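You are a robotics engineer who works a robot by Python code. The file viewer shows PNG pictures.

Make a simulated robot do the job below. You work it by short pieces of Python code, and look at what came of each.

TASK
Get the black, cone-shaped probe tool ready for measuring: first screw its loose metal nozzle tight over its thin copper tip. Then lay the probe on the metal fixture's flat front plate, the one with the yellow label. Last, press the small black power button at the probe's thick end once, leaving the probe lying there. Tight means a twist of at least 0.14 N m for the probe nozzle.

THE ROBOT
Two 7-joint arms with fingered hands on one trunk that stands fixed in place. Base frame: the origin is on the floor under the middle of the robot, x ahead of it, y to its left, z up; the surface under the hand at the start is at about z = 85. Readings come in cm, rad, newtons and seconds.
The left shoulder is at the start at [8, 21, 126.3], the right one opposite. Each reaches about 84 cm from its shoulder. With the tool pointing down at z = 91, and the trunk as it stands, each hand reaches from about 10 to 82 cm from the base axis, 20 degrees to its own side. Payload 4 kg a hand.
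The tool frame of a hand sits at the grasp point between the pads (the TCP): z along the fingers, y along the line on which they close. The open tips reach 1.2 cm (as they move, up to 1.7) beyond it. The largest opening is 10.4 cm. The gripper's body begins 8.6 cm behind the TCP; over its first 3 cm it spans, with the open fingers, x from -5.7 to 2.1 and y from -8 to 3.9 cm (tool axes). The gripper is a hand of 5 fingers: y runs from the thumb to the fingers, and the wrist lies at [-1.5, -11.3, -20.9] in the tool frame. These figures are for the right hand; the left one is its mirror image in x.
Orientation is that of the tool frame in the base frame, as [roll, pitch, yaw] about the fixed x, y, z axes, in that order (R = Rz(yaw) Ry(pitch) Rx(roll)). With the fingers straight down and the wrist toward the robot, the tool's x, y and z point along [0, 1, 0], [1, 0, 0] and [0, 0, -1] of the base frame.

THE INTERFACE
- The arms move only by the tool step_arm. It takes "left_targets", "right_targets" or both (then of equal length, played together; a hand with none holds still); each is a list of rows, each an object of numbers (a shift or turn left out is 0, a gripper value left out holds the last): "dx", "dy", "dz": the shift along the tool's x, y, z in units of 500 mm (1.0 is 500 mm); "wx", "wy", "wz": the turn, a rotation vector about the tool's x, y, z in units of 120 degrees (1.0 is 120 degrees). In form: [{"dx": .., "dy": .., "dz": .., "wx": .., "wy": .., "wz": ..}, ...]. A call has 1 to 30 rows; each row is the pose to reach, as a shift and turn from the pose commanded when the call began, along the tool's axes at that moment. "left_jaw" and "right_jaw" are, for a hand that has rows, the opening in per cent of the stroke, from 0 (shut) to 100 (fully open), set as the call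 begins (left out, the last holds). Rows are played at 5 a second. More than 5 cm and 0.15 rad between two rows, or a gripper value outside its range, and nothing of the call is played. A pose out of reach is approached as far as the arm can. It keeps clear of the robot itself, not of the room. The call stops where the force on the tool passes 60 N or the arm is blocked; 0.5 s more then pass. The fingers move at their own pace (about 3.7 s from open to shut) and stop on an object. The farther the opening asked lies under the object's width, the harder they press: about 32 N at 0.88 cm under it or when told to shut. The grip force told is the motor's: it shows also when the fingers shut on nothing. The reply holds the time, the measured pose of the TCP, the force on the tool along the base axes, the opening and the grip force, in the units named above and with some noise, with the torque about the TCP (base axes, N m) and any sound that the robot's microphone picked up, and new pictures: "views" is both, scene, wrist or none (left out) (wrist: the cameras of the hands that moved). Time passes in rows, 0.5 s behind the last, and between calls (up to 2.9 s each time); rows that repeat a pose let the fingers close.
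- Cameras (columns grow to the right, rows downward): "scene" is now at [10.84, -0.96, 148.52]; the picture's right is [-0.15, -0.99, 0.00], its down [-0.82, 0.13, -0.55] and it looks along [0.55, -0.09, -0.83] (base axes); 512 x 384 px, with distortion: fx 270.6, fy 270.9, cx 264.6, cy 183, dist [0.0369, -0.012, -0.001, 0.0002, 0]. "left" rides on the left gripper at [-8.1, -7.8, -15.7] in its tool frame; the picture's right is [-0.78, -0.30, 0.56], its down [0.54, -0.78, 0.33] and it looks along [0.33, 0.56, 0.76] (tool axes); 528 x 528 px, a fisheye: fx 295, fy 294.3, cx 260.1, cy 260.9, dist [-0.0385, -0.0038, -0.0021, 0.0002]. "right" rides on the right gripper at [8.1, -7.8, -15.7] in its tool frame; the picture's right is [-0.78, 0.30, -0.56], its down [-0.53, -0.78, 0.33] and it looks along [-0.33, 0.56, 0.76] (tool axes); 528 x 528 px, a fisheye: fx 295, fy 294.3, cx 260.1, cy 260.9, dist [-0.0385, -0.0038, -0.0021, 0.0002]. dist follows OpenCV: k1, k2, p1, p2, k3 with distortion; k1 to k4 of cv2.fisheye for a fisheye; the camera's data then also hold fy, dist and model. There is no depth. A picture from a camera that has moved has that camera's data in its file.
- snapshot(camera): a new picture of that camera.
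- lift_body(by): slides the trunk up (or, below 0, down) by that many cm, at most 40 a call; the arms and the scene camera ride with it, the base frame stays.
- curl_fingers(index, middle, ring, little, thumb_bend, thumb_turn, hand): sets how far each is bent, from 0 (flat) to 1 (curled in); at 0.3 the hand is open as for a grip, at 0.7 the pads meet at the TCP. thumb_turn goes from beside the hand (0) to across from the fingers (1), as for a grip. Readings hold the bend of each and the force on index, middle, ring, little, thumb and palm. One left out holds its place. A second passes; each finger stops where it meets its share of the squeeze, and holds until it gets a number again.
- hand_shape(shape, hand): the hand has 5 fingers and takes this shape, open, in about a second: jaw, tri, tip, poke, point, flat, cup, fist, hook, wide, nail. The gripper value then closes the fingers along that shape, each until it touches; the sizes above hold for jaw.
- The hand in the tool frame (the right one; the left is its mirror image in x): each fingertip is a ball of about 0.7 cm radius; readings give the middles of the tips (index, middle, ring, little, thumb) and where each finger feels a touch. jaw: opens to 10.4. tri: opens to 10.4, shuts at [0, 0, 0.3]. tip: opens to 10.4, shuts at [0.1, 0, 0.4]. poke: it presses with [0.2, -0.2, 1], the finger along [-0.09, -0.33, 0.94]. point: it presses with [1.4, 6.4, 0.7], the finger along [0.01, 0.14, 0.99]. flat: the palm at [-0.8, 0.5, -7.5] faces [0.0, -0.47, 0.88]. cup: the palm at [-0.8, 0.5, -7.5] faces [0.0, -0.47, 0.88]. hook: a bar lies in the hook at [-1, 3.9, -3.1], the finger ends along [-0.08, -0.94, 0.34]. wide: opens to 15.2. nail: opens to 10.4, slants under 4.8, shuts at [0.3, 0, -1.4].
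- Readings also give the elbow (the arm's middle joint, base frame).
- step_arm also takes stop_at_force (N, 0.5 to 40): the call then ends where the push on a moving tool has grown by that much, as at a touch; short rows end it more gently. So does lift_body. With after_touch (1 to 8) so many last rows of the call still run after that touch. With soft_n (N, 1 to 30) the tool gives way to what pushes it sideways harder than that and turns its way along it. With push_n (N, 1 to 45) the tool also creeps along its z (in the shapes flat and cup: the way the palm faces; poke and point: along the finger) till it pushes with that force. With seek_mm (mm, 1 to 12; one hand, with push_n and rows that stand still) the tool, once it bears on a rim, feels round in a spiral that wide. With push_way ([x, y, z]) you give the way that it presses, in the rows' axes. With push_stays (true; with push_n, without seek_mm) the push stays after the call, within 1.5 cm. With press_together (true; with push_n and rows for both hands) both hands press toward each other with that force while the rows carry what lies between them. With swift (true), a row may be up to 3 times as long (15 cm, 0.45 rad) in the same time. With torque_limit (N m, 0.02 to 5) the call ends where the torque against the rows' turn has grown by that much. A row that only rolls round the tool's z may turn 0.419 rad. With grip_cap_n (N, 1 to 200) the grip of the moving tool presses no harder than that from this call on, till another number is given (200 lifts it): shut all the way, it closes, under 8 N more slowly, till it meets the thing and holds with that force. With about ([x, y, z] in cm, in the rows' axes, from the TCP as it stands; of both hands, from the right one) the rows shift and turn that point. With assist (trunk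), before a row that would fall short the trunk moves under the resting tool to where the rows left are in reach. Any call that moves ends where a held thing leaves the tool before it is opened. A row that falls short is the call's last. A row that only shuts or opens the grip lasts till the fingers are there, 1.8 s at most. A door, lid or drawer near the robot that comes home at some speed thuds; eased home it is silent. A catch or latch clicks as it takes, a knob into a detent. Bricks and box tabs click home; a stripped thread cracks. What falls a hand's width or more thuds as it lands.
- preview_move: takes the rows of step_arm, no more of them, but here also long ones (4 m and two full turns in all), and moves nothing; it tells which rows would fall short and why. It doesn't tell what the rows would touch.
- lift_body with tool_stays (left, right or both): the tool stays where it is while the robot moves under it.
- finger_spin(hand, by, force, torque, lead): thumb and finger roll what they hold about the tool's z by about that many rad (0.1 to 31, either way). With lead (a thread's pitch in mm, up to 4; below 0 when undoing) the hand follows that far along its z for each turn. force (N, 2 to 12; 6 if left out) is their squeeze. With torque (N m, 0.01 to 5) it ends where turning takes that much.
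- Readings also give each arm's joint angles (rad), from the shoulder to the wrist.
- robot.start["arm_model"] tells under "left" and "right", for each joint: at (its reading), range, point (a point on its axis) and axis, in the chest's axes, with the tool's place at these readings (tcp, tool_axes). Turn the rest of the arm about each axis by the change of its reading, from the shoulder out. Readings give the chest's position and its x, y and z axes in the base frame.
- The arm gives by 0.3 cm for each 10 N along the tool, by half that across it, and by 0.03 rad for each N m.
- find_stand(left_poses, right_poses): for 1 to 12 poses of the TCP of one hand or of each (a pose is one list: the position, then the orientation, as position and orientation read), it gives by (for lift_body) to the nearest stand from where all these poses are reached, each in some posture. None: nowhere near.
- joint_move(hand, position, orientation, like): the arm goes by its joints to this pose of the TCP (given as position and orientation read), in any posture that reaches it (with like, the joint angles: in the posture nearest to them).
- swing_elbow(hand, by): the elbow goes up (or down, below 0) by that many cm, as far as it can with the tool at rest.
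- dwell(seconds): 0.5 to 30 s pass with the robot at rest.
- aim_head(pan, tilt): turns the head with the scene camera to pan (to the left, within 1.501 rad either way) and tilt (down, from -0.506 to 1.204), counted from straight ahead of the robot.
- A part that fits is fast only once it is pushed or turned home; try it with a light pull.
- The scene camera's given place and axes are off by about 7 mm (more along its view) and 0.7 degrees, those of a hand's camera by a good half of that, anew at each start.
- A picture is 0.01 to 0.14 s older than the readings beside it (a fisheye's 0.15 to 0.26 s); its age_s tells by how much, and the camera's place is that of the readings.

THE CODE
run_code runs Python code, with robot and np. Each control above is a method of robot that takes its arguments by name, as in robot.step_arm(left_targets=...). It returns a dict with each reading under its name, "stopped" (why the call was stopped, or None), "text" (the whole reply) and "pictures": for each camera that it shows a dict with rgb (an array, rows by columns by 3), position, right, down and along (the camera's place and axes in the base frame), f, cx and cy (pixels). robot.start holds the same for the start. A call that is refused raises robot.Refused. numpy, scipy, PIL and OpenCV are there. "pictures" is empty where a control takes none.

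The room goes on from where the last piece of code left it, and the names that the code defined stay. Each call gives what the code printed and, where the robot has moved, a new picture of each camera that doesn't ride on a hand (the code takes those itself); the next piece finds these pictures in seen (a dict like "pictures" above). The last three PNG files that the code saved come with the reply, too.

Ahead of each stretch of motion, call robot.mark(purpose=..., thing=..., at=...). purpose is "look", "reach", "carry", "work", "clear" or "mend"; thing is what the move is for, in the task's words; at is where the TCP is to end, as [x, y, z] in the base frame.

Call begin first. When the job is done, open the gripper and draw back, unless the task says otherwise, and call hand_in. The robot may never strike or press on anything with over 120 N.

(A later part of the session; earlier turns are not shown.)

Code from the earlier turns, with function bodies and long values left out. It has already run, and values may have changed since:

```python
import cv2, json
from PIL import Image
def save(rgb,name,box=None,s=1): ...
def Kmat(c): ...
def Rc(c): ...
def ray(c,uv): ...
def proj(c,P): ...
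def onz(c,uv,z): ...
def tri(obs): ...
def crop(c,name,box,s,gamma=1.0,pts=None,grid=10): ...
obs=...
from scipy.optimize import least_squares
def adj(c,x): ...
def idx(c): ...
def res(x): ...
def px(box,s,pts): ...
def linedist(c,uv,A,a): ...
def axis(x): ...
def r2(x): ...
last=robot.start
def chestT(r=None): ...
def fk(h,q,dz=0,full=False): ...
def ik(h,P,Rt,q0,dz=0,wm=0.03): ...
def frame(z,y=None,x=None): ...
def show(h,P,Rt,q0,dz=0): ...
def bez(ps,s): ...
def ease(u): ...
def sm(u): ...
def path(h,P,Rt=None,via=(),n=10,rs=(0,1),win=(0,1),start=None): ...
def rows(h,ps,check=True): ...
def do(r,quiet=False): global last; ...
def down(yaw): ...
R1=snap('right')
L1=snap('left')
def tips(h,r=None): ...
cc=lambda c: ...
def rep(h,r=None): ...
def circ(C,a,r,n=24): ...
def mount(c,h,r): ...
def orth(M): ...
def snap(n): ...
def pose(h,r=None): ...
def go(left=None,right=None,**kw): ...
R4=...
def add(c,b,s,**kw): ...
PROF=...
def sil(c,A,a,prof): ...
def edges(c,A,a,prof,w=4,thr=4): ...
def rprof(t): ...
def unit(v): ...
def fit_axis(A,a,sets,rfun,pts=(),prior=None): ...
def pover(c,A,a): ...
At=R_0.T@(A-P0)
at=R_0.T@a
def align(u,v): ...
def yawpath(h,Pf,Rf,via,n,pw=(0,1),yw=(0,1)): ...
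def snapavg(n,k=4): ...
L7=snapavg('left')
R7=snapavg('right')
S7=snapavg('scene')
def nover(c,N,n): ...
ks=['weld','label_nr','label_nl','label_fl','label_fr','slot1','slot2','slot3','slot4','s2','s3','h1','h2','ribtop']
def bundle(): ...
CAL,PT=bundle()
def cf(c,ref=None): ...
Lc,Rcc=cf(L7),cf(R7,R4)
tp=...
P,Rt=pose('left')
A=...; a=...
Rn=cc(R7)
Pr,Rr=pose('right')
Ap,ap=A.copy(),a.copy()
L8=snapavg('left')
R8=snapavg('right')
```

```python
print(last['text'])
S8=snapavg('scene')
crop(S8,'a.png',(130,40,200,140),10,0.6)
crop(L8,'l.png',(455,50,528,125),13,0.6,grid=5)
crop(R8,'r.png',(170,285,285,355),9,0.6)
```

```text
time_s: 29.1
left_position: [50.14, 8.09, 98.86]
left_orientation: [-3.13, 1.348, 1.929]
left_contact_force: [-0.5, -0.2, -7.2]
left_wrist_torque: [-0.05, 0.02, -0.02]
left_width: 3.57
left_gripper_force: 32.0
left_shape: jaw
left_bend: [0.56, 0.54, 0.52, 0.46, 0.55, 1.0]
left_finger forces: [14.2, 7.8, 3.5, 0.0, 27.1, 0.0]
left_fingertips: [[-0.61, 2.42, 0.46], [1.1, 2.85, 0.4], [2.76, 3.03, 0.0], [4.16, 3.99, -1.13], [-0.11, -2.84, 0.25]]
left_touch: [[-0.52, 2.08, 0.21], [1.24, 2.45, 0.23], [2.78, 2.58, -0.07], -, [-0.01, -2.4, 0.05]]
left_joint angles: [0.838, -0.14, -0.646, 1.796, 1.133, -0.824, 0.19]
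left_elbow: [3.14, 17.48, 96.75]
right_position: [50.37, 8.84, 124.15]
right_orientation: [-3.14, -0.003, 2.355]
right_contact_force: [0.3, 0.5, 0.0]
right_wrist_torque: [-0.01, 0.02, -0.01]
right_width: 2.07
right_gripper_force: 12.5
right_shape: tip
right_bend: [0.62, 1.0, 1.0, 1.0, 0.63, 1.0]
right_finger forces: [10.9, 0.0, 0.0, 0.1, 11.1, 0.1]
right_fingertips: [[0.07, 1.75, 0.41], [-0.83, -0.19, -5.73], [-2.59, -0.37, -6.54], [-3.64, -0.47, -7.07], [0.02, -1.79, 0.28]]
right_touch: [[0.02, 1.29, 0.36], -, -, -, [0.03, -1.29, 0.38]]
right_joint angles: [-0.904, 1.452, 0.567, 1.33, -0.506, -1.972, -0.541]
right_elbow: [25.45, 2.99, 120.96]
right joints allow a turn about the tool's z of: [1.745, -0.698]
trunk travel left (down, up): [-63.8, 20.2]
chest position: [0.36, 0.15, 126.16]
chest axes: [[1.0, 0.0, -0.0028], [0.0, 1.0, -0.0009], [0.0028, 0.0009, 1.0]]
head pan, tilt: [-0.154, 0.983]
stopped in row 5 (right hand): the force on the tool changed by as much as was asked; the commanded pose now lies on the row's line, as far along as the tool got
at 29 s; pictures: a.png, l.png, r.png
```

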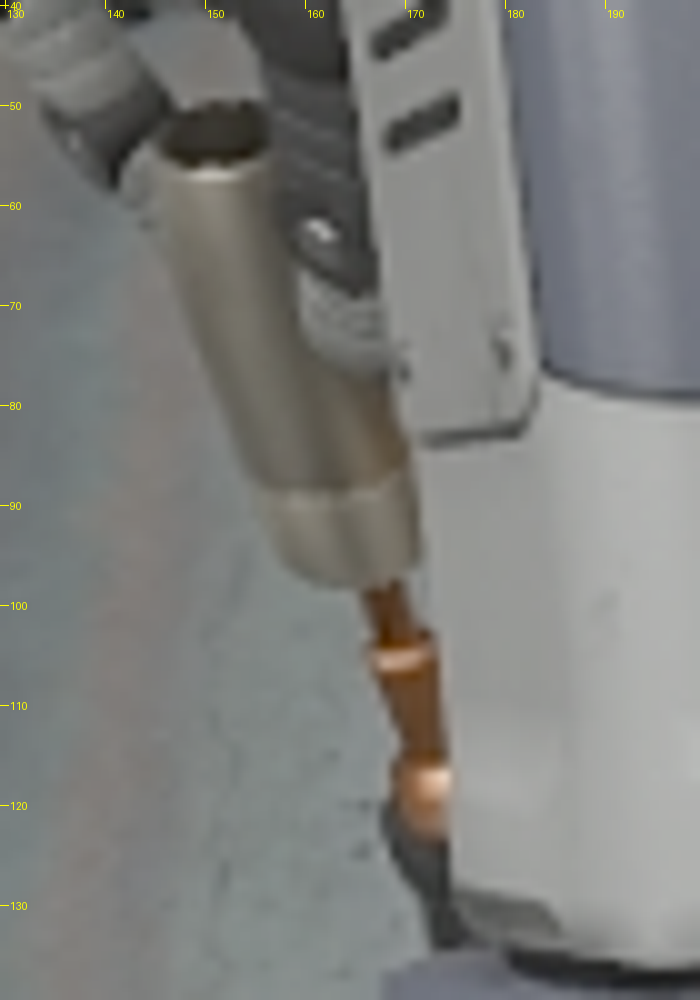

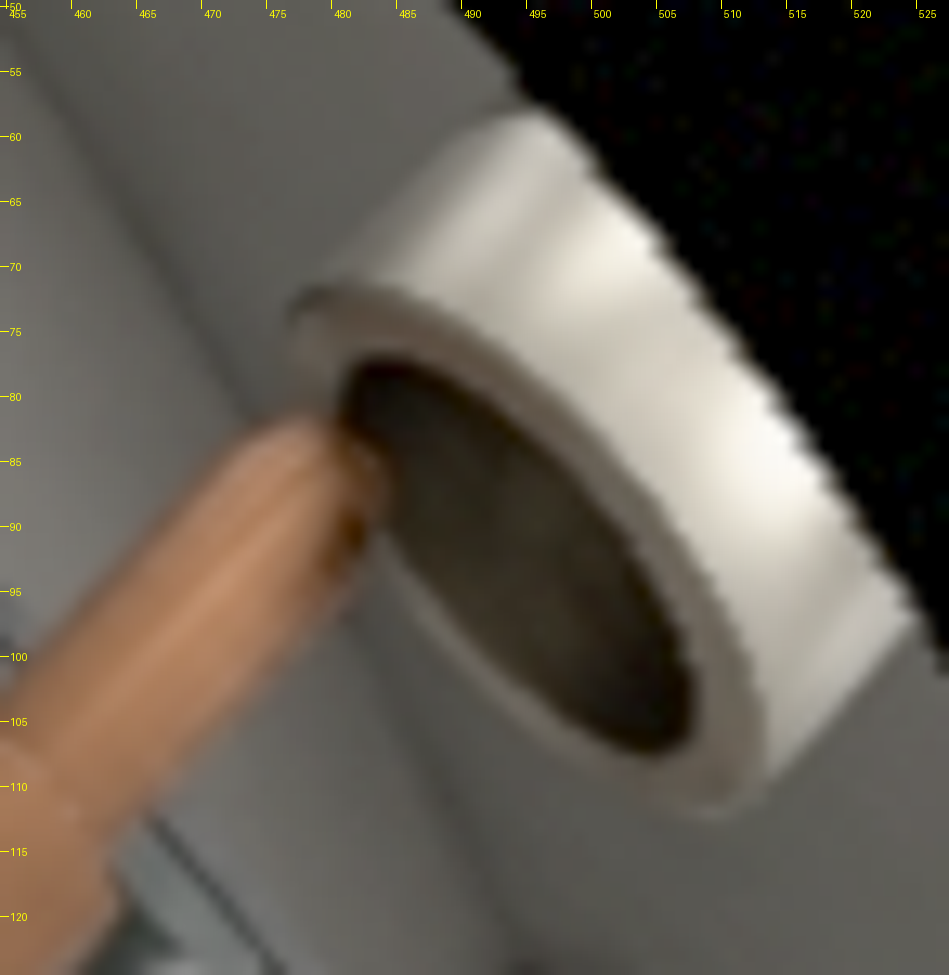

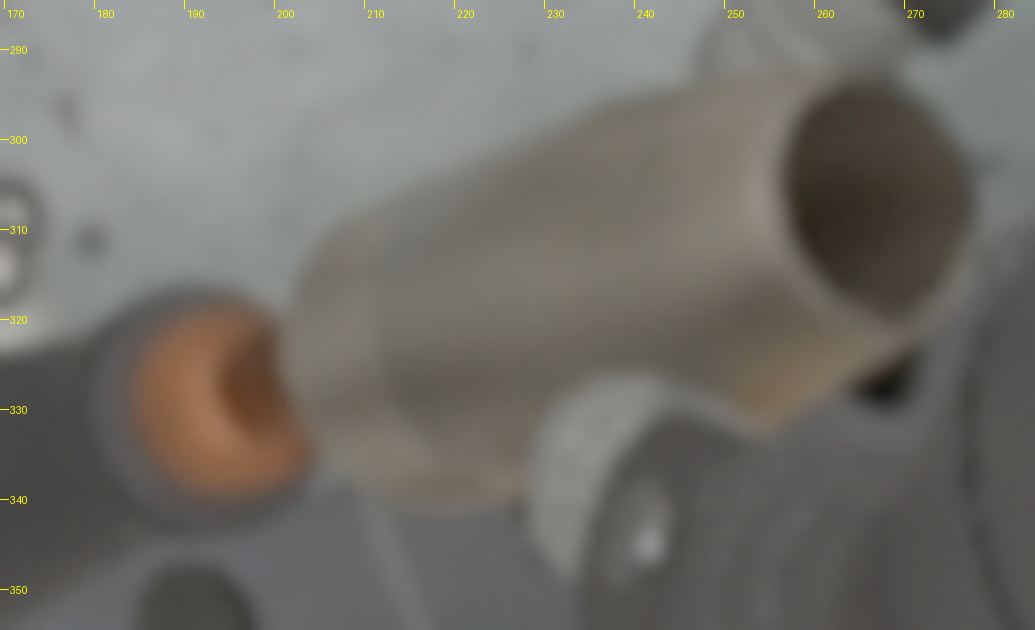

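```python
def pnp(c,pairs,sp=0.12,sr=0.004):
    c0=cc(c)
    def f(x): return np.r_[((proj(adj(c0,x),[p for p,_ in pairs])-np.array([u for _,u in pairs]))/0.4).ravel(),x[:3]/sp,x[3:]/sr]
    s=least_squares(f,np.zeros(6),loss='soft_l1'); print('pnp',s.x.round(3),round(s.cost,1)); return adj(c0,s.x)
def gray(c): return cv2.cvtColor(c['rgb'],cv2.COLOR_RGB2GRAY)
def track(ref,c,ks,win=21):
    P=np.array([PT[k] for k in ks]); u0=proj(ref,P).astype(np.float32); u1=proj(cc(c),P).astype(np.float32)
    u,st,er=cv2.calcOpticalFlowPyrLK(gray(ref),gray(c),u0.reshape(-1,1,2),u1.reshape(-1,1,2).copy(),winSize=(win,win),maxLevel=1,flags=cv2.OPTFLOW_USE_INITIAL_FLOW)
    u=u.reshape(-1,2); print((u-u1).round(1).tolist()); return [(p,q) for p,q,s_,q1 in zip(P,u,st.ravel(),u1) if s_ and np.linalg.norm(q-q1)<6]
RK=['slot1','slot2','label_nl','label_fl','corner','h3','s2','weld']
R7f=cf(R7,R4)
R8f=pnp(R8,track(R7f,R8,RK)); L8f=cf(L8,L7); S8f=cc(S8)
print('cam moved',R8f['position']-R7f['position'])
bore=px((455,50),13,[(340,392),(360,364),(400,360),(470,385),(550,445),(620,522),(675,610),(697,690),(690,738),(655,757),(600,743),(520,690),(450,620),(410,565)])
outer=px((455,50),13,[(291,320),(310,292),(350,286),(420,308),(520,372),(620,465),(700,570),(752,680),(766,755),(748,808),(710,822),(650,803),(560,757),(470,680),(410,608),(292,365)])
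def fitmouth(c,bore,outer,extra):
    def f(x):
        C=x[:3]; n=unit([x[3],x[4],-1]); r=[]
        for ps,rad in ((bore,x[5]),(outer,x[6])):
            for p in ps:
                o,dd=ray(c,p); q=o+dd*((C-o)@n)/(dd@n); r.append((np.linalg.norm(q-C)-rad)/0.03)
        for c2,uv,h in extra:
            o,dd=ray(c2,uv); r+=list(np.cross(C-h*n-o,dd)/0.12)
        return r
    s=least_squares(f,[50,9,119,0,0,1,1.3]); print(s.x.round(3),s.cost,(s.fun[-3*len(extra):]*.12).round(2)); return s.x[:3],unit([s.x[3],s.x[4],-1])
Cn,nn=fitmouth(L8f,bore,outer,[(R8f,(216.3,325),0),(R8f,(266.9,307),6.6),(S8f,(164.3,93.5),0),(S8f,(151,53),6.6)])
print('mouth tri',tri([(L8f,proj(L8f,Cn)[0]),(R8f,(216.3,325)),(S8f,(164.3,93.5))]),tri([(L8f,proj(L8f,Cn)[0]),(S8f,(164.3,93.5))]),tri([(L8f,proj(L8f,Cn)[0]),(R8f,(216.3,325))]))
print('step L,S',tri([(L8f,(456.3,111.5)),(S8f,(169.6,104.5))]))
tp=[(L8f,(481.8,83.8),-0.05),(L8f,(456.3,111.5),2.6),(R8f,(194.6,328.9),5.35),(R8f,(138.8,348.3),28.6),(S8f,(169.6,104.5),2.6)]
A,a=Ap,ap
for w in (12,5,3):
    sets=[(L8f,edges(L8f,A,a,[p for p in PROF if p[0]<18],w))] if w<12 else []
    A,a,e=fit_axis(A,a,sets,rprof,tp); print(A.round(2),a.round(3),e)
print([np.linalg.norm(np.cross(A+t*a-ray(c,uv)[0],ray(c,uv)[1])).round(2) for c,uv,t in tp]); print('before',Ap,ap)
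crop(L8,'l.png',(120,50,528,430),2.5,0.7,grid=50,pts=np.r_[pover(L8f,A,a),proj(L8f,circ(Cn,nn,1.0))])
crop(R8,'r.png',(105,280,290,385),5.5,0.6,pts=np.r_[pover(R8f,A,a),proj(R8f,np.r_[circ(A+5.35*a,a,.88)]),nover(R8f,Cn-6.6*nn,nn)])
```

```text
[[0.10000000149011612, -0.10000000149011612], [-0.30000001192092896, -0.0], [0.699999988079071, 0.10000000149011612], [-0.30000001192092896, 0.5], [-0.10000000149011612, -0.20000000298023224], [0.10000000149011612, 0.10000000149011612], [-0.800000011920929, -1.0], [-1.0, 0.20000000298023224]]
pnp [ 0.011 -0.011  0.045 -0.001  0.001  0.001] 6.6
cam moved [ 0.46248643 -0.13228635 -2.33828353]
[ 49.845   8.995 119.05   -0.041   0.005   1.008   1.336] 14.997980993773938 [-0.03 -0.24 -0.02 -0.01 -0.19 -0.    0.14  0.09  0.22  0.05  0.09  0.13]
mouth tri (array([ 49.9 ,   9.07, 119.06]), [0.1, 0.22, 0.24]) (array([ 49.7 ,   9.18, 118.98]), [0.08, 0.08]) (array([ 50.02,   8.92, 119.17]), [0.05, 0.05])
step L,S (array([ 50.52,   9.3 , 116.18]), [0.04, 0.04])
[ 50.74   9.29 118.86] [-0.049 -0.    -0.999] 0.025797138432947175
[ 50.72   9.29 118.9 ] [-0.05  -0.002 -0.999] 0.05431524635101459
[ 50.72   9.29 118.9 ] [-0.049 -0.002 -0.999] 0.048043488552648395
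[np.float64(0.08), np.float64(0.07), np.float64(0.11), np.float64(0.05), np.float64(0.17)]
before [ 50.08429025   9.02721679 118.98466247] [-0.01525411  0.00251391 -0.99988049]
at 29 s; pictures: l.png, r.png
```

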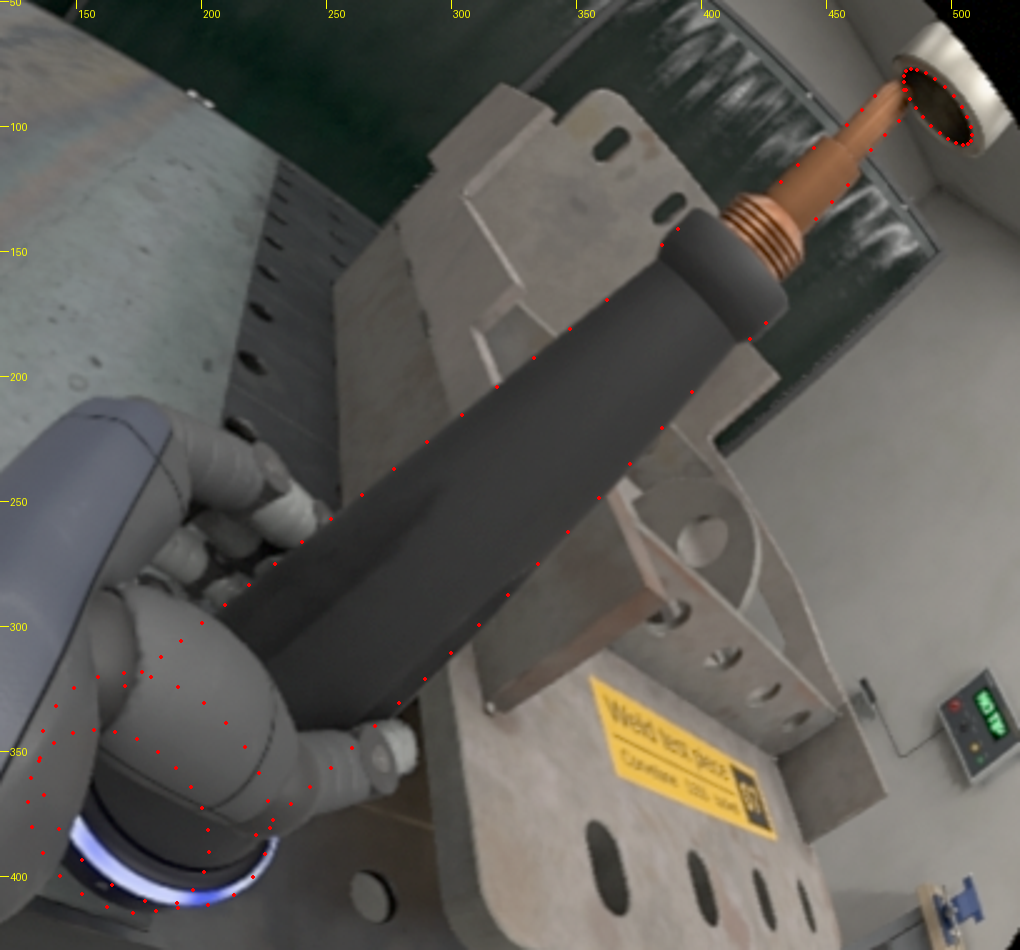

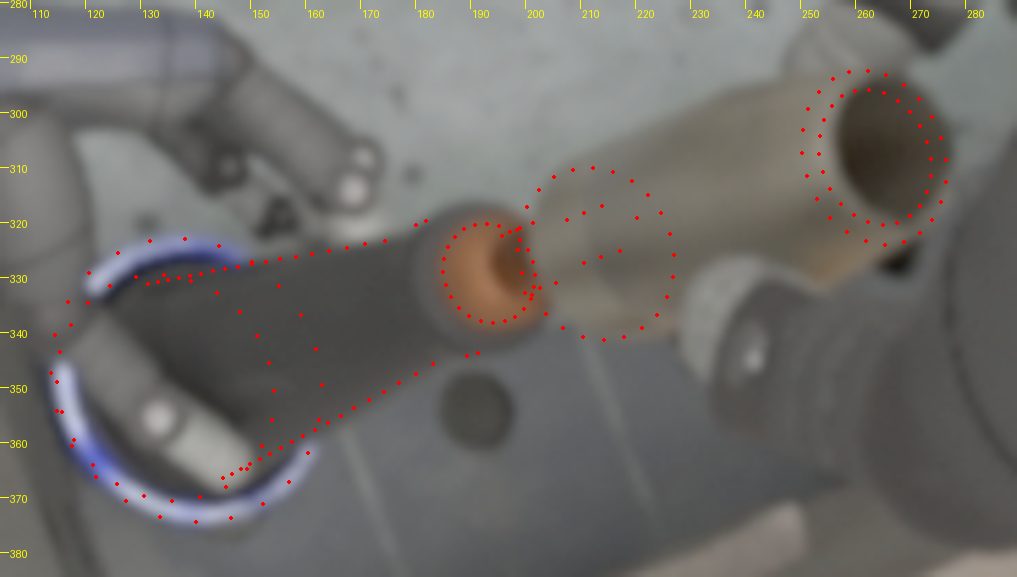

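```python
robot.mark(purpose='mend',thing='metal nozzle, centred over the copper tip',at=[51.1,9.05,124.6])
P,_=pose('right')
go(right=path('right',P+[0.7,0.25,0.5],via=[P+[0,0,0.6]],n=4))
print(last['left_contact_force'],last['left_finger forces'],last['left_fingertips'])
L9=snapavg('left'); R9=snapavg('right'); S9=snapavg('scene')
crop(L9,'l.png',(440,45,528,130),11,0.6,grid=5)
crop(R9,'r.png',(105,280,290,385),5.5,0.6)
crop(S9,'a.png',(130,40,200,140),10,0.6)
```

```text
right max step 0.34 cm 0.000 rad
t 30.1 stopped: None
  right_position [51.02, 9.01, 124.56]
  right_orientation [-3.14, -0.003, 2.355]
  right_contact_force [0.2, -0.3, 0.1]
  right_wrist_torque [0.01, -0.01, 0.01]
  right_width 1.96
  right_gripper_force 12.1
  right_shape tip
  right_bend [0.61, 1.0, 1.0, 1.0, 0.63, 1.0]
  right_finger forces [10.7, 0.0, 0.0, 0.0, 10.5, 0.0]
  right_fingertips [[0.0, 1.66, 0.38], [-0.89, -0.31, -5.81], [-2.59, -0.37, -6.54], [-3.64, -0.47, -7.07], [-0.03, -1.76, 0.37]]
  right_touch [[0.08, 1.38, 0.54], None, None, None, [0.02, -1.17, 0.34]]
  right_joint angles [-0.89, 1.475, 0.565, 1.285, -0.503, -1.957, -0.531]
  right_elbow [25.76, 2.58, 121.95]
  right joints allow a turn about the tool's z of [1.745, -0.698]
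  cmd [ 51.07   9.09 124.65]
[0.2, 1.2, -5.3] [12.8, 7.9, 4.3, 0.0, 27.3, 0.1] [[-0.61, 2.42, 0.46], [1.1, 2.88, 0.42], [2.66, 3.19, -0.06], [4.16, 3.99, -1.13], [0.12, -2.78, 0.31]]
at 30 s; pictures: scene, l.png, r.png, a.png
```

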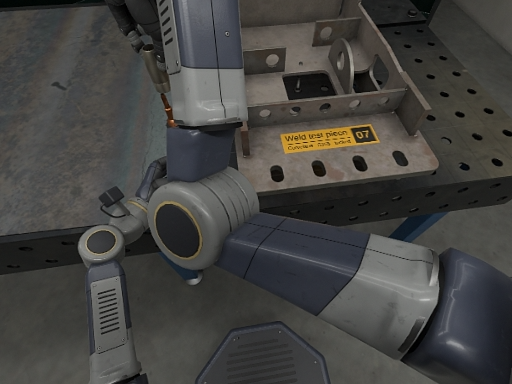

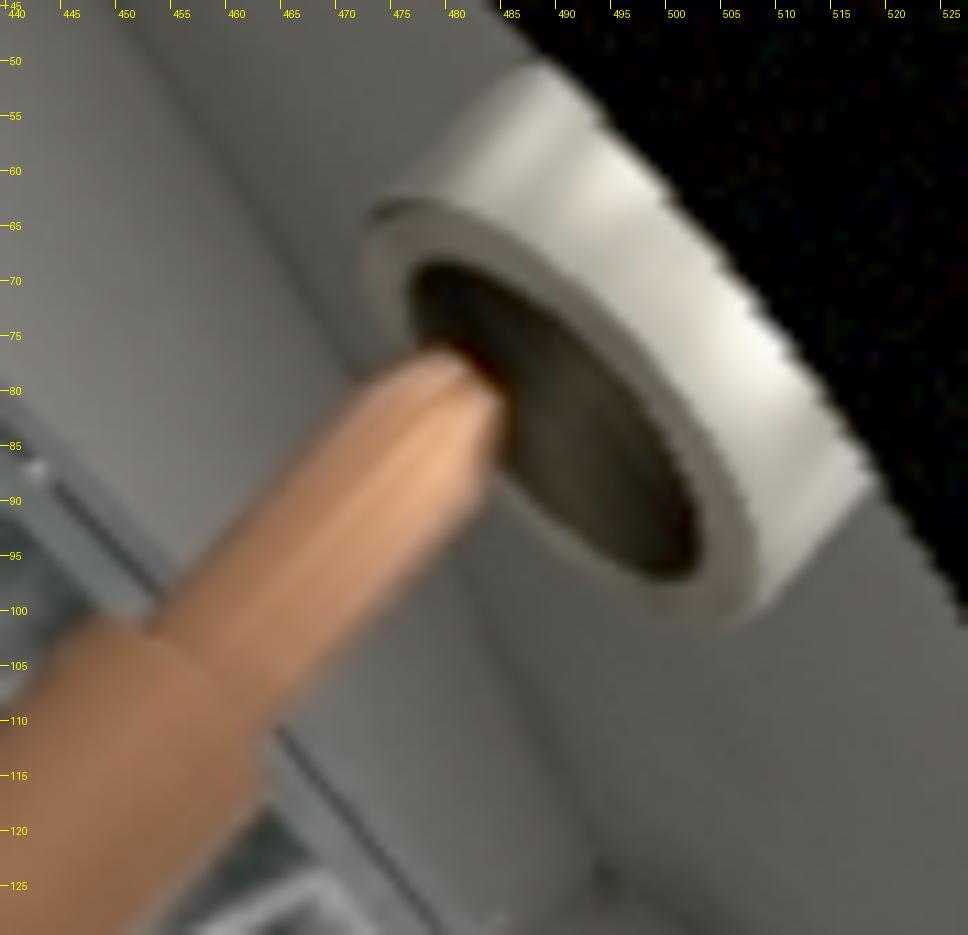

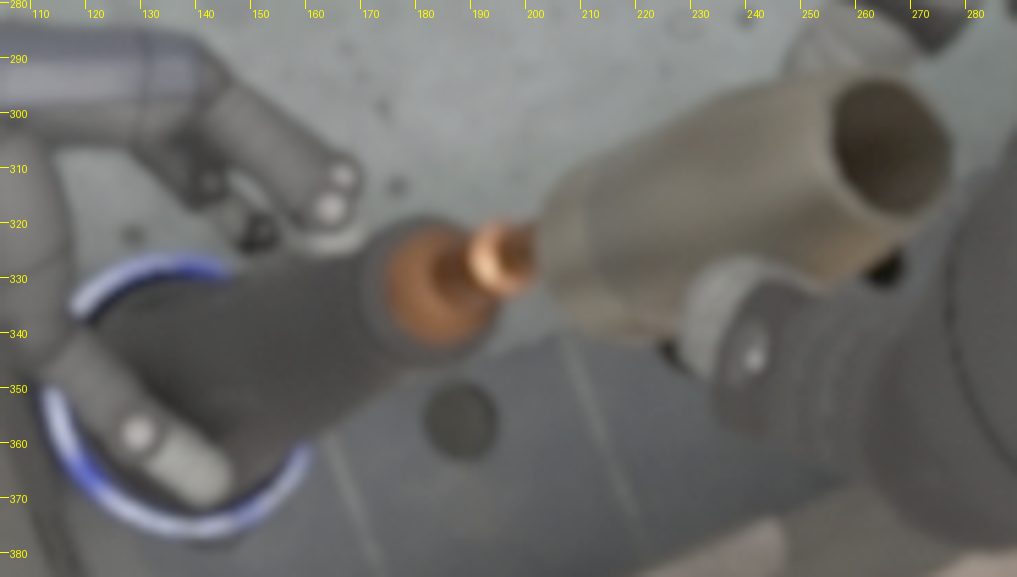

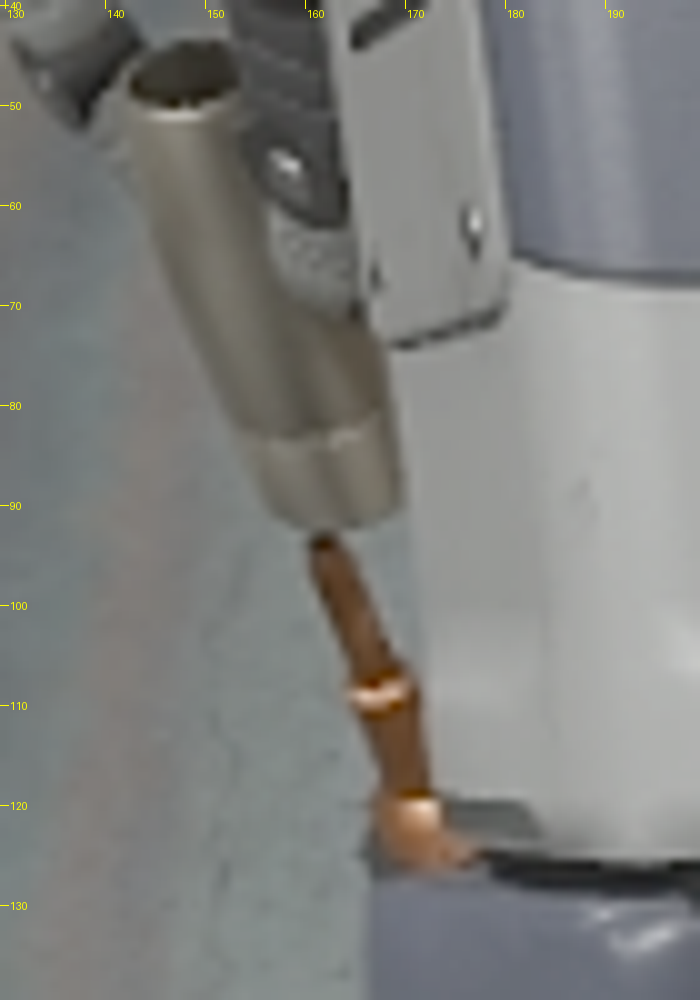

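```python
LK=['weld','label_nr','label_nl','label_fl','label_fr','slot1','slot2','slot3','slot4','s2','s3']
R9f=pnp(R9,track(R7f,R9,RK)); L9f=pnp(L9,track(cf(L7),L9,LK)); S9f=cc(S9)
print('L8 vs L7',); _=track(cf(L7),L8,LK)
print('cam moved',R9f['position']-R8f['position'])
b=(440,45)
bore=px(b,11,[(409,285),(425,264),(455,261),(520,290),(590,348),(650,420),(690,495),(700,545),(690,575),(660,580),(600,555),(540,508),(415,330)])
outer=px(b,11,[(362,240),(378,207),(420,197),(490,222),(570,280),(660,370),(725,470),(757,550),(757,605),(720,631),(660,615),(570,555),(500,490),(375,305)])
Cn,nn=fitmouth(L9f,bore,outer,[(R9f,(217,325.3),0),(R9f,(266.6,306),6.6),(S9f,(162.2,87.8),0),(S9f,(147.8,47),6.6)])
def fitprobe(Lf,tp,A,a):
    for w in (12,5,3):
        sets=[(Lf,edges(Lf,A,a,[p for p in PROF if p[0]<18 and p[0]>TMIN],w))] if w<12 else []
        A,a,e=fit_axis(A,a,sets,rprof,tp)
    print('probe',A.round(2),a.round(3),round(e,3),[float(np.linalg.norm(np.cross(A+t*a-ray(c,uv)[0],ray(c,uv)[1])).round(2)) for c,uv,t in tp]); return A,a
TMIN=0
tp=[(L9f,(482.8,78.5),-0.05),(L9f,(456,107.3),2.6),(R9f,(184.4,331.5),5.35),(R9f,(196.3,326.5),2.6),(R9f,(136.6,351.8),28.6),(S9f,(167.4,108.2),2.6),(S9f,(161.7,93.5),-0.05)]
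A9,a9=fitprobe(L9f,tp,A,a)
print('tip LS',tri([(L9f,(482.8,78.5)),(S9f,(161.7,93.5))]),'mouth LS',tri([(L9f,proj(L9f,Cn)[0]),(S9f,(162.2,87.8))]))
print('step LR',tri([(L9f,(456,107.3)),(R9f,(196.3,326.5))]),'mouth LR',tri([(L9f,proj(L9f,Cn)[0]),(R9f,(217,325.3))]))
P,Rt=pose('left')
for nm,B,b_ in (('7',Ap,ap),('8',A,a),('9',A9,a9)): print(nm,(Rt.T@(B-P)).round(2),(Rt.T@b_).round(3))
print(At,at)
```

```text
[[0.800000011920929, -0.800000011920929], [0.30000001192092896, -0.699999988079071], [1.399999976158142, -0.30000001192092896], [-0.20000000298023224, 0.30000001192092896], [0.10000000149011612, -0.10000000149011612], [0.6000000238418579, -0.10000000149011612], [0.10000000149011612, -0.8999999761581421], [-0.4000000059604645, -0.30000001192092896]]
pnp [ 0.005 -0.036 -0.031 -0.002 -0.     0.001] 7.6
[[0.800000011920929, -0.800000011920929], [0.20000000298023224, -0.699999988079071], [0.4000000059604645, -0.8999999761581421], [0.699999988079071, -0.5], [0.20000000298023224, -0.6000000238418579], [0.800000011920929, -1.100000023841858], [0.5, -0.800000011920929], [0.4000000059604645, -0.5], [0.20000000298023224, -0.6000000238418579], [0.5, -0.6000000238418579], [0.4000000059604645, -0.699999988079071]]
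pnp [-0.084  0.046 -0.012 -0.001  0.    -0.   ] 1.1
L8 vs L7
[[0.8999999761581421, -0.8999999761581421], [0.10000000149011612, -0.699999988079071], [0.4000000059604645, -1.0], [0.6000000238418579, -0.6000000238418579], [0.20000000298023224, -0.699999988079071], [0.8999999761581421, -0.6000000238418579], [0.4000000059604645, -0.8999999761581421], [0.30000001192092896, -0.6000000238418579], [0.20000000298023224, -0.5], [0.699999988079071, -1.0], [0.699999988079071, -1.0]]
cam moved [0.65196738 0.2638694  0.56350827]
[ 50.594   9.123 119.543  -0.007  -0.017   1.      1.36 ] 33.353204521236364 [ 0.04 -0.19  0.02  0.03 -0.3   0.02  0.19  0.06  0.29  0.07  0.02  0.13]
probe [ 50.34   9.77 118.76] [-0.031 -0.025 -0.999] 0.048 [0.15, 0.04, 0.16, 0.26, 0.0, 0.41, 0.17]
tip LS (array([ 50.16,   9.84, 118.81]), [0.1, 0.1]) mouth LS (array([ 50.44,   9.35, 119.49]), [0.13, 0.13])
step LR (array([ 50.49,   9.63, 116.24]), [0.04, 0.04]) mouth LR (array([ 50.72,   9.11, 119.63]), [0.07, 0.07])
7 [-19.5    0.12  -5.14] [ 0.977 -0.014  0.213]
8 [-19.41   0.8   -5.15] [ 0.977 -0.048  0.206]
9 [-19.15   0.61  -5.69] [ 0.972 -0.039  0.233]
[-19.71019348   0.03003117  -5.18594562] [ 0.97530274 -0.0009931   0.22087005]
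at 30 s; pictures: none, as the robot has not moved
```

```python
def flow(c0,c1,pts,win=21):
    u0=np.array(pts,np.float32).reshape(-1,1,2)
    u,st,er=cv2.calcOpticalFlowPyrLK(gray(c0),gray(c1),u0,None,winSize=(win,win),maxLevel=2); return (u-u0).reshape(-1,2).round(2).astype(float).round(2).tolist()
pts=[(480,81),(425,140),(490,82),(190,400)]
print('again',flow(L9,snap('left'),pts))
for i in range(2):
    r=do(robot.dwell(seconds=1.0),True); c=snap('left')
    print(r['time_s'],flow(L9,c,pts),r['left_finger forces'],r['left_width'],r.get('left_mean force'),r.get('right_mean force'),r['left_bend'])
crop(c,'l.png',(390,45,528,200),6,0.6)
i1=crop(R1,'t.png',(300,158,332,190),14,0.6,grid=0); i2=crop(L1,'t.png',(340,203,372,235),14,0.6,grid=0)
im=Image.new('RGB',(896,448)); im.paste(i1,(0,0)); im.paste(i2,(448,0)); im.save('t.png')
```

```text
again [[0.03, -0.06], [-0.02, -0.01], [0.04, 0.07], [0.23, 0.05]]
31.1 [[5.43, 1.59], [1.5, 2.51], [3.99, 4.09], [-1.44, -1.94]] [12.7, 7.8, 4.4, 0.0, 27.1, 0.1] 3.63 [-0.08, 0.13, -5.66] [0.21, 0.12, -0.77] [0.57, 0.54, 0.52, 0.46, 0.55, 1.0]
32.1 [[3.19, -0.47], [0.05, 0.6], [2.01, 1.76], [-0.26, -1.25]] [13.3, 7.8, 3.8, 0.1, 26.8, 0.0] 3.63 [-0.11, -0.19, -5.57] [0.06, -0.04, -0.88] [0.57, 0.54, 0.52, 0.46, 0.55, 1.0]
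at 32 s; pictures: scene, l.png, t.png
```

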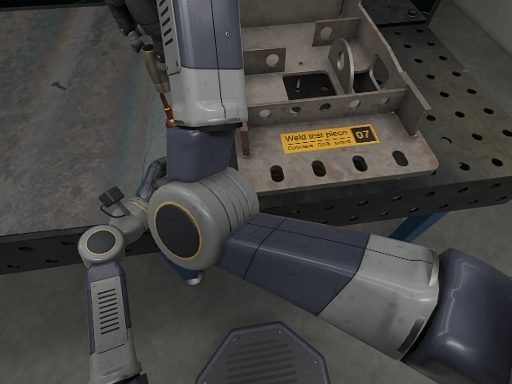

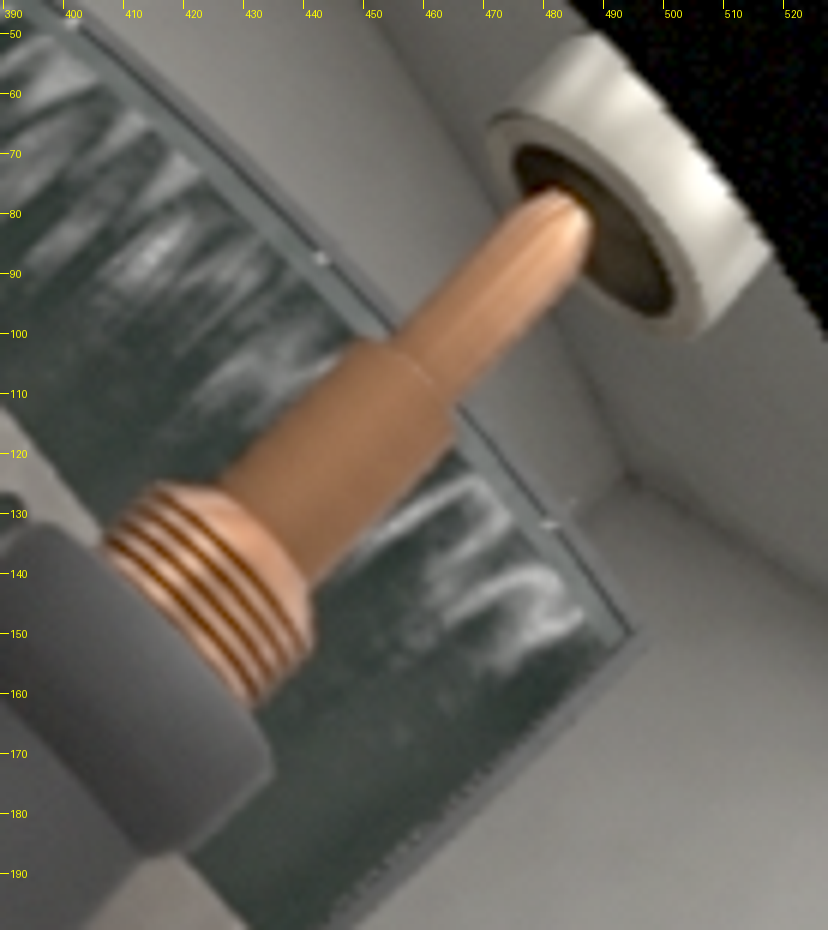

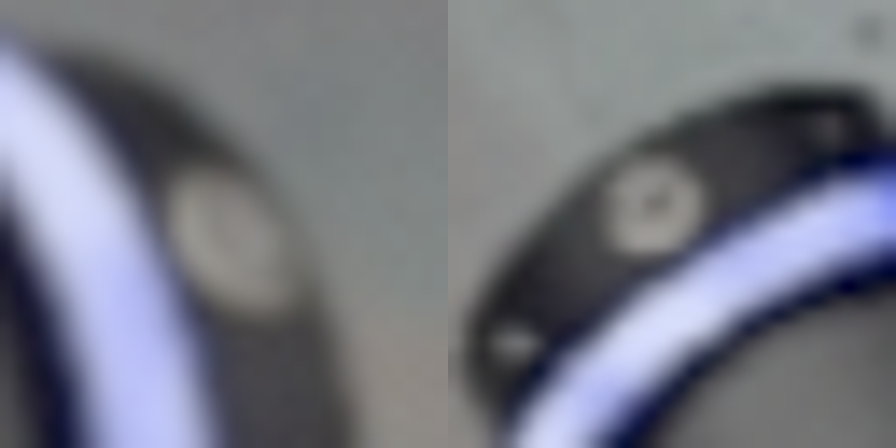

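```python
L10=snapavg('left'); R10=snapavg('right'); S10=snapavg('scene')
Lf={**L9f,'rgb':L10['rgb']}; Rf_={**R9f,'rgb':R10['rgb']}; Sf={**S9f,'rgb':S10['rgb']}
print('L',flow(L9,L10,[(456,107),(505,98),(477,64),(443,87)],13))
print('R',flow(R9,R10,[(194,326),(180,333),(266,306),(205,318),(188,356)],13))
print('S',flow(S9,S10,[(167,108),(162,96),(160,88),(148,47)],9))
crop(L10,'l.png',(440,45,528,130),11,0.6,grid=5)
crop(R10,'r.png',(165,280,290,360),8,0.6)
crop(S10,'a.png',(130,40,200,140),10,0.6)
```

```text
L [[1.99, 0.06], [-1.71, -0.17], [-1.58, 0.41], [0.21, 0.07]]
R [[-3.96, 0.9], [-2.72, 1.54], [-1.36, -0.38], [1.61, -0.57], [-0.18, 0.72]]
S [[-0.86, -0.38], [-0.7, -0.03], [-0.0, -0.06], [-0.02, 0.3]]
at 32 s; pictures: l.png, r.png, a.png
```

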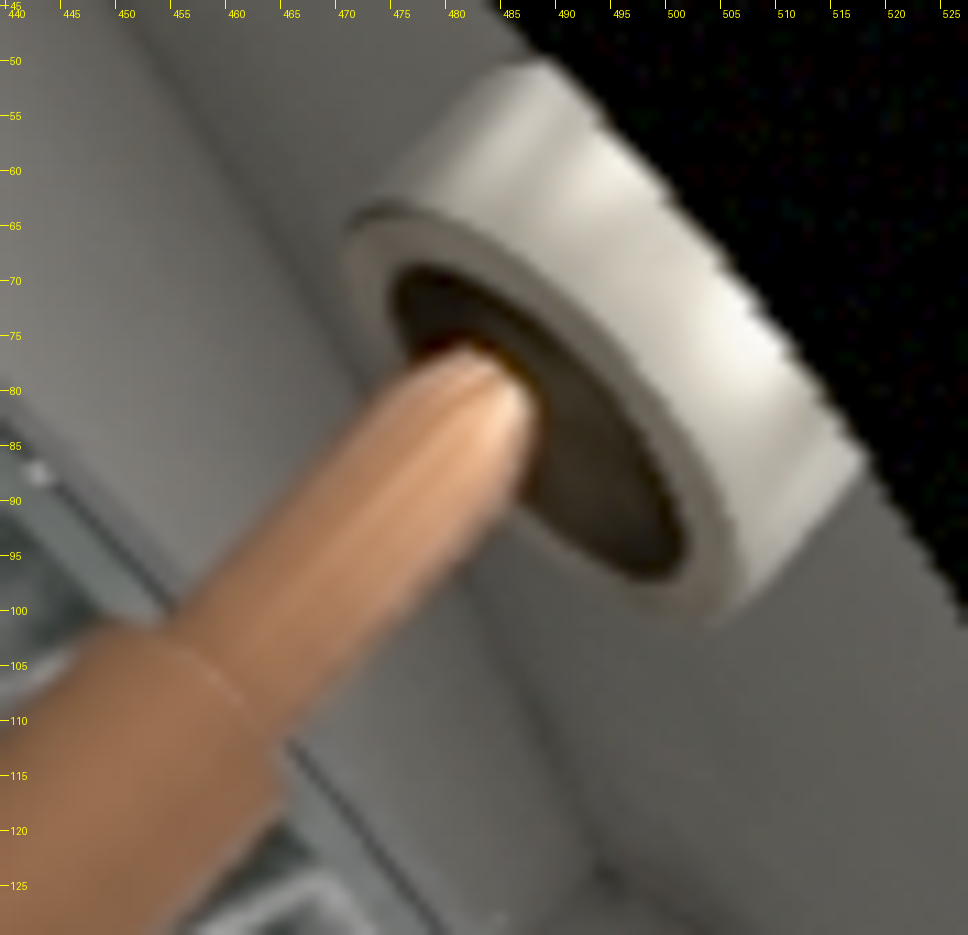

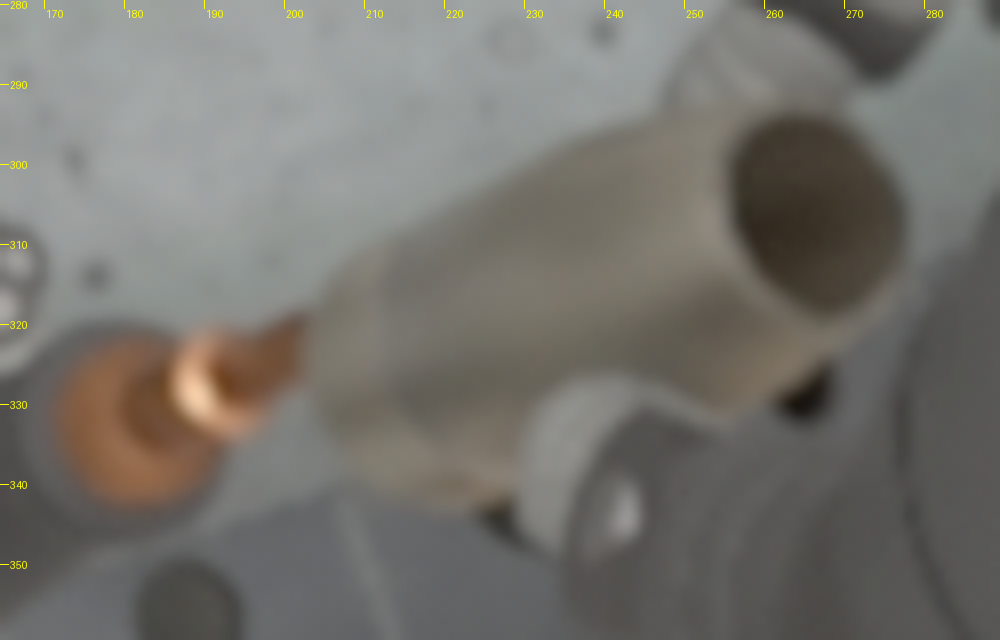

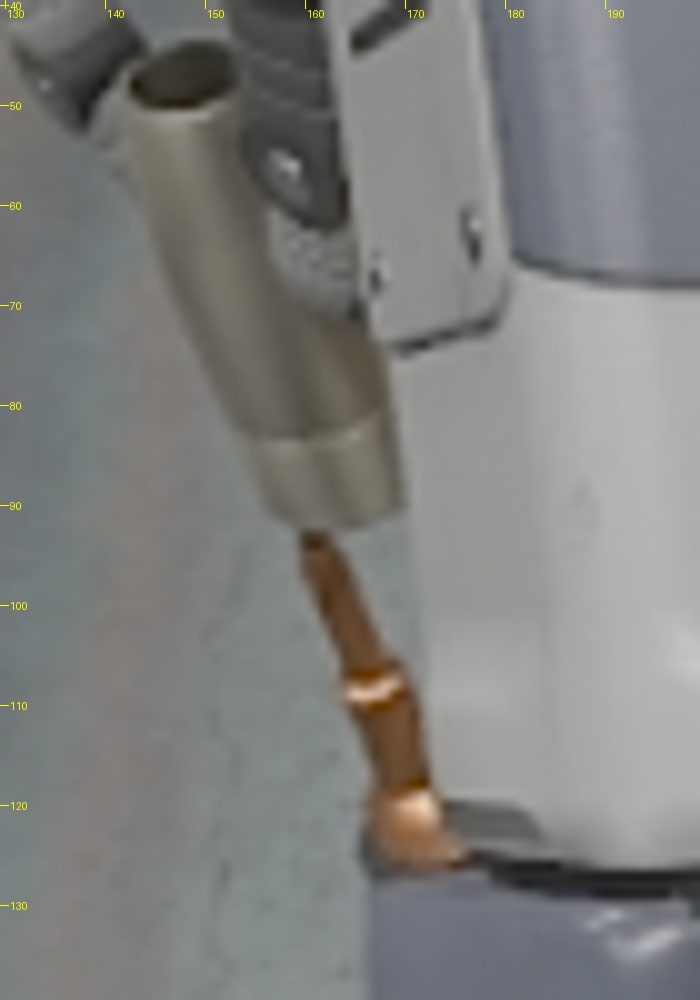

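```python
mL=proj(L9f,Cn)[0]+[-1.65,0.1]
tLS=tri([(Lf,(485.5,78)),(Sf,(161,93.3))])[0]; mLS=tri([(Lf,mL),(Sf,(162.2,87.8))])[0]
tLR=tri([(Lf,(458,107.4)),(Rf_,(192,327.2))])[0]-2.65*a9; mLR=tri([(Lf,mL),(Rf_,(218.6,326))])[0]
print(tLS-mLS,tLR-mLR); off=0.5*((tLS-mLS)+(tLR-mLR)); off[2]=0; print(off)
P,_=pose('right'); Q=P+off
robot.mark(purpose='carry',thing='metal nozzle, over the copper tip',at=(Q+[0,0,-6]).round(1).tolist())
Rr=pose('right')[1]
go(right=[(P+0.6*off,Rr),(Q+[0,0,-0.1],Rr),(Q+[0,0,-0.35],Rr),(Q+[0,0,-0.7],Rr),(Q+[0,0,-1.1],Rr),(Q+[0,0,-1.5],Rr),(Q+[0,0,-1.9],Rr),(Q+[0,0,-2.3],Rr)],stop_at_force=2.5)
print(last['left_contact_force'],last['left_finger forces'],last['left_width'])
L11=snapavg('left'); R11=snapavg('right'); S11=snapavg('scene')
crop(L11,'l.png',(390,45,528,200),7,0.6)
crop(R11,'r.png',(105,280,290,385),5.5,0.6)
crop(S11,'a.png',(130,40,200,140),10,0.6)
```

```text
[-0.51  0.51 -0.48] [-0.66736874  0.74580537 -0.77210617]
[-0.58868437  0.62790269  0.        ]
right max step 0.52 cm 0.000 rad
t 34.1 stopped: None
  right_position [50.47, 9.67, 122.35]
  right_orientation [-3.14, -0.003, 2.355]
  right_contact_force [0.4, 0.2, -0.5]
  right_wrist_torque [-0.01, -0.03, 0.0]
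  right_width 1.95
  right_gripper_force 12.4
  right_shape tip
  right_bend [0.61, 1.0, 1.0, 1.0, 0.63, 1.0]
  right_finger forces [10.6, 0.1, 0.1, 0.0, 10.4, 0.1]
  right_fingertips [[0.0, 1.66, 0.38], [-0.89, -0.28, -5.9], [-2.59, -0.37, -6.54], [-3.64, -0.47, -7.07], [-0.03, -1.76, 0.37]]
  right_touch [[0.14, 1.31, 0.52], None, None, None, [0.0, -1.24, 0.4]]
  right_joint angles [-0.918, 1.405, 0.572, 1.337, -0.487, -1.934, -0.527]
  right_elbow [25.26, 2.72, 119.41]
  right joints allow a turn about the tool's z of [1.745, -0.873]
  cmd [ 50.48   9.72 122.35]
[-0.7, -0.7, -4.9] [13.3, 7.8, 3.8, 0.1, 26.9, 0.1] 3.63
at 34 s; pictures: scene, l.png, r.png, a.png
```

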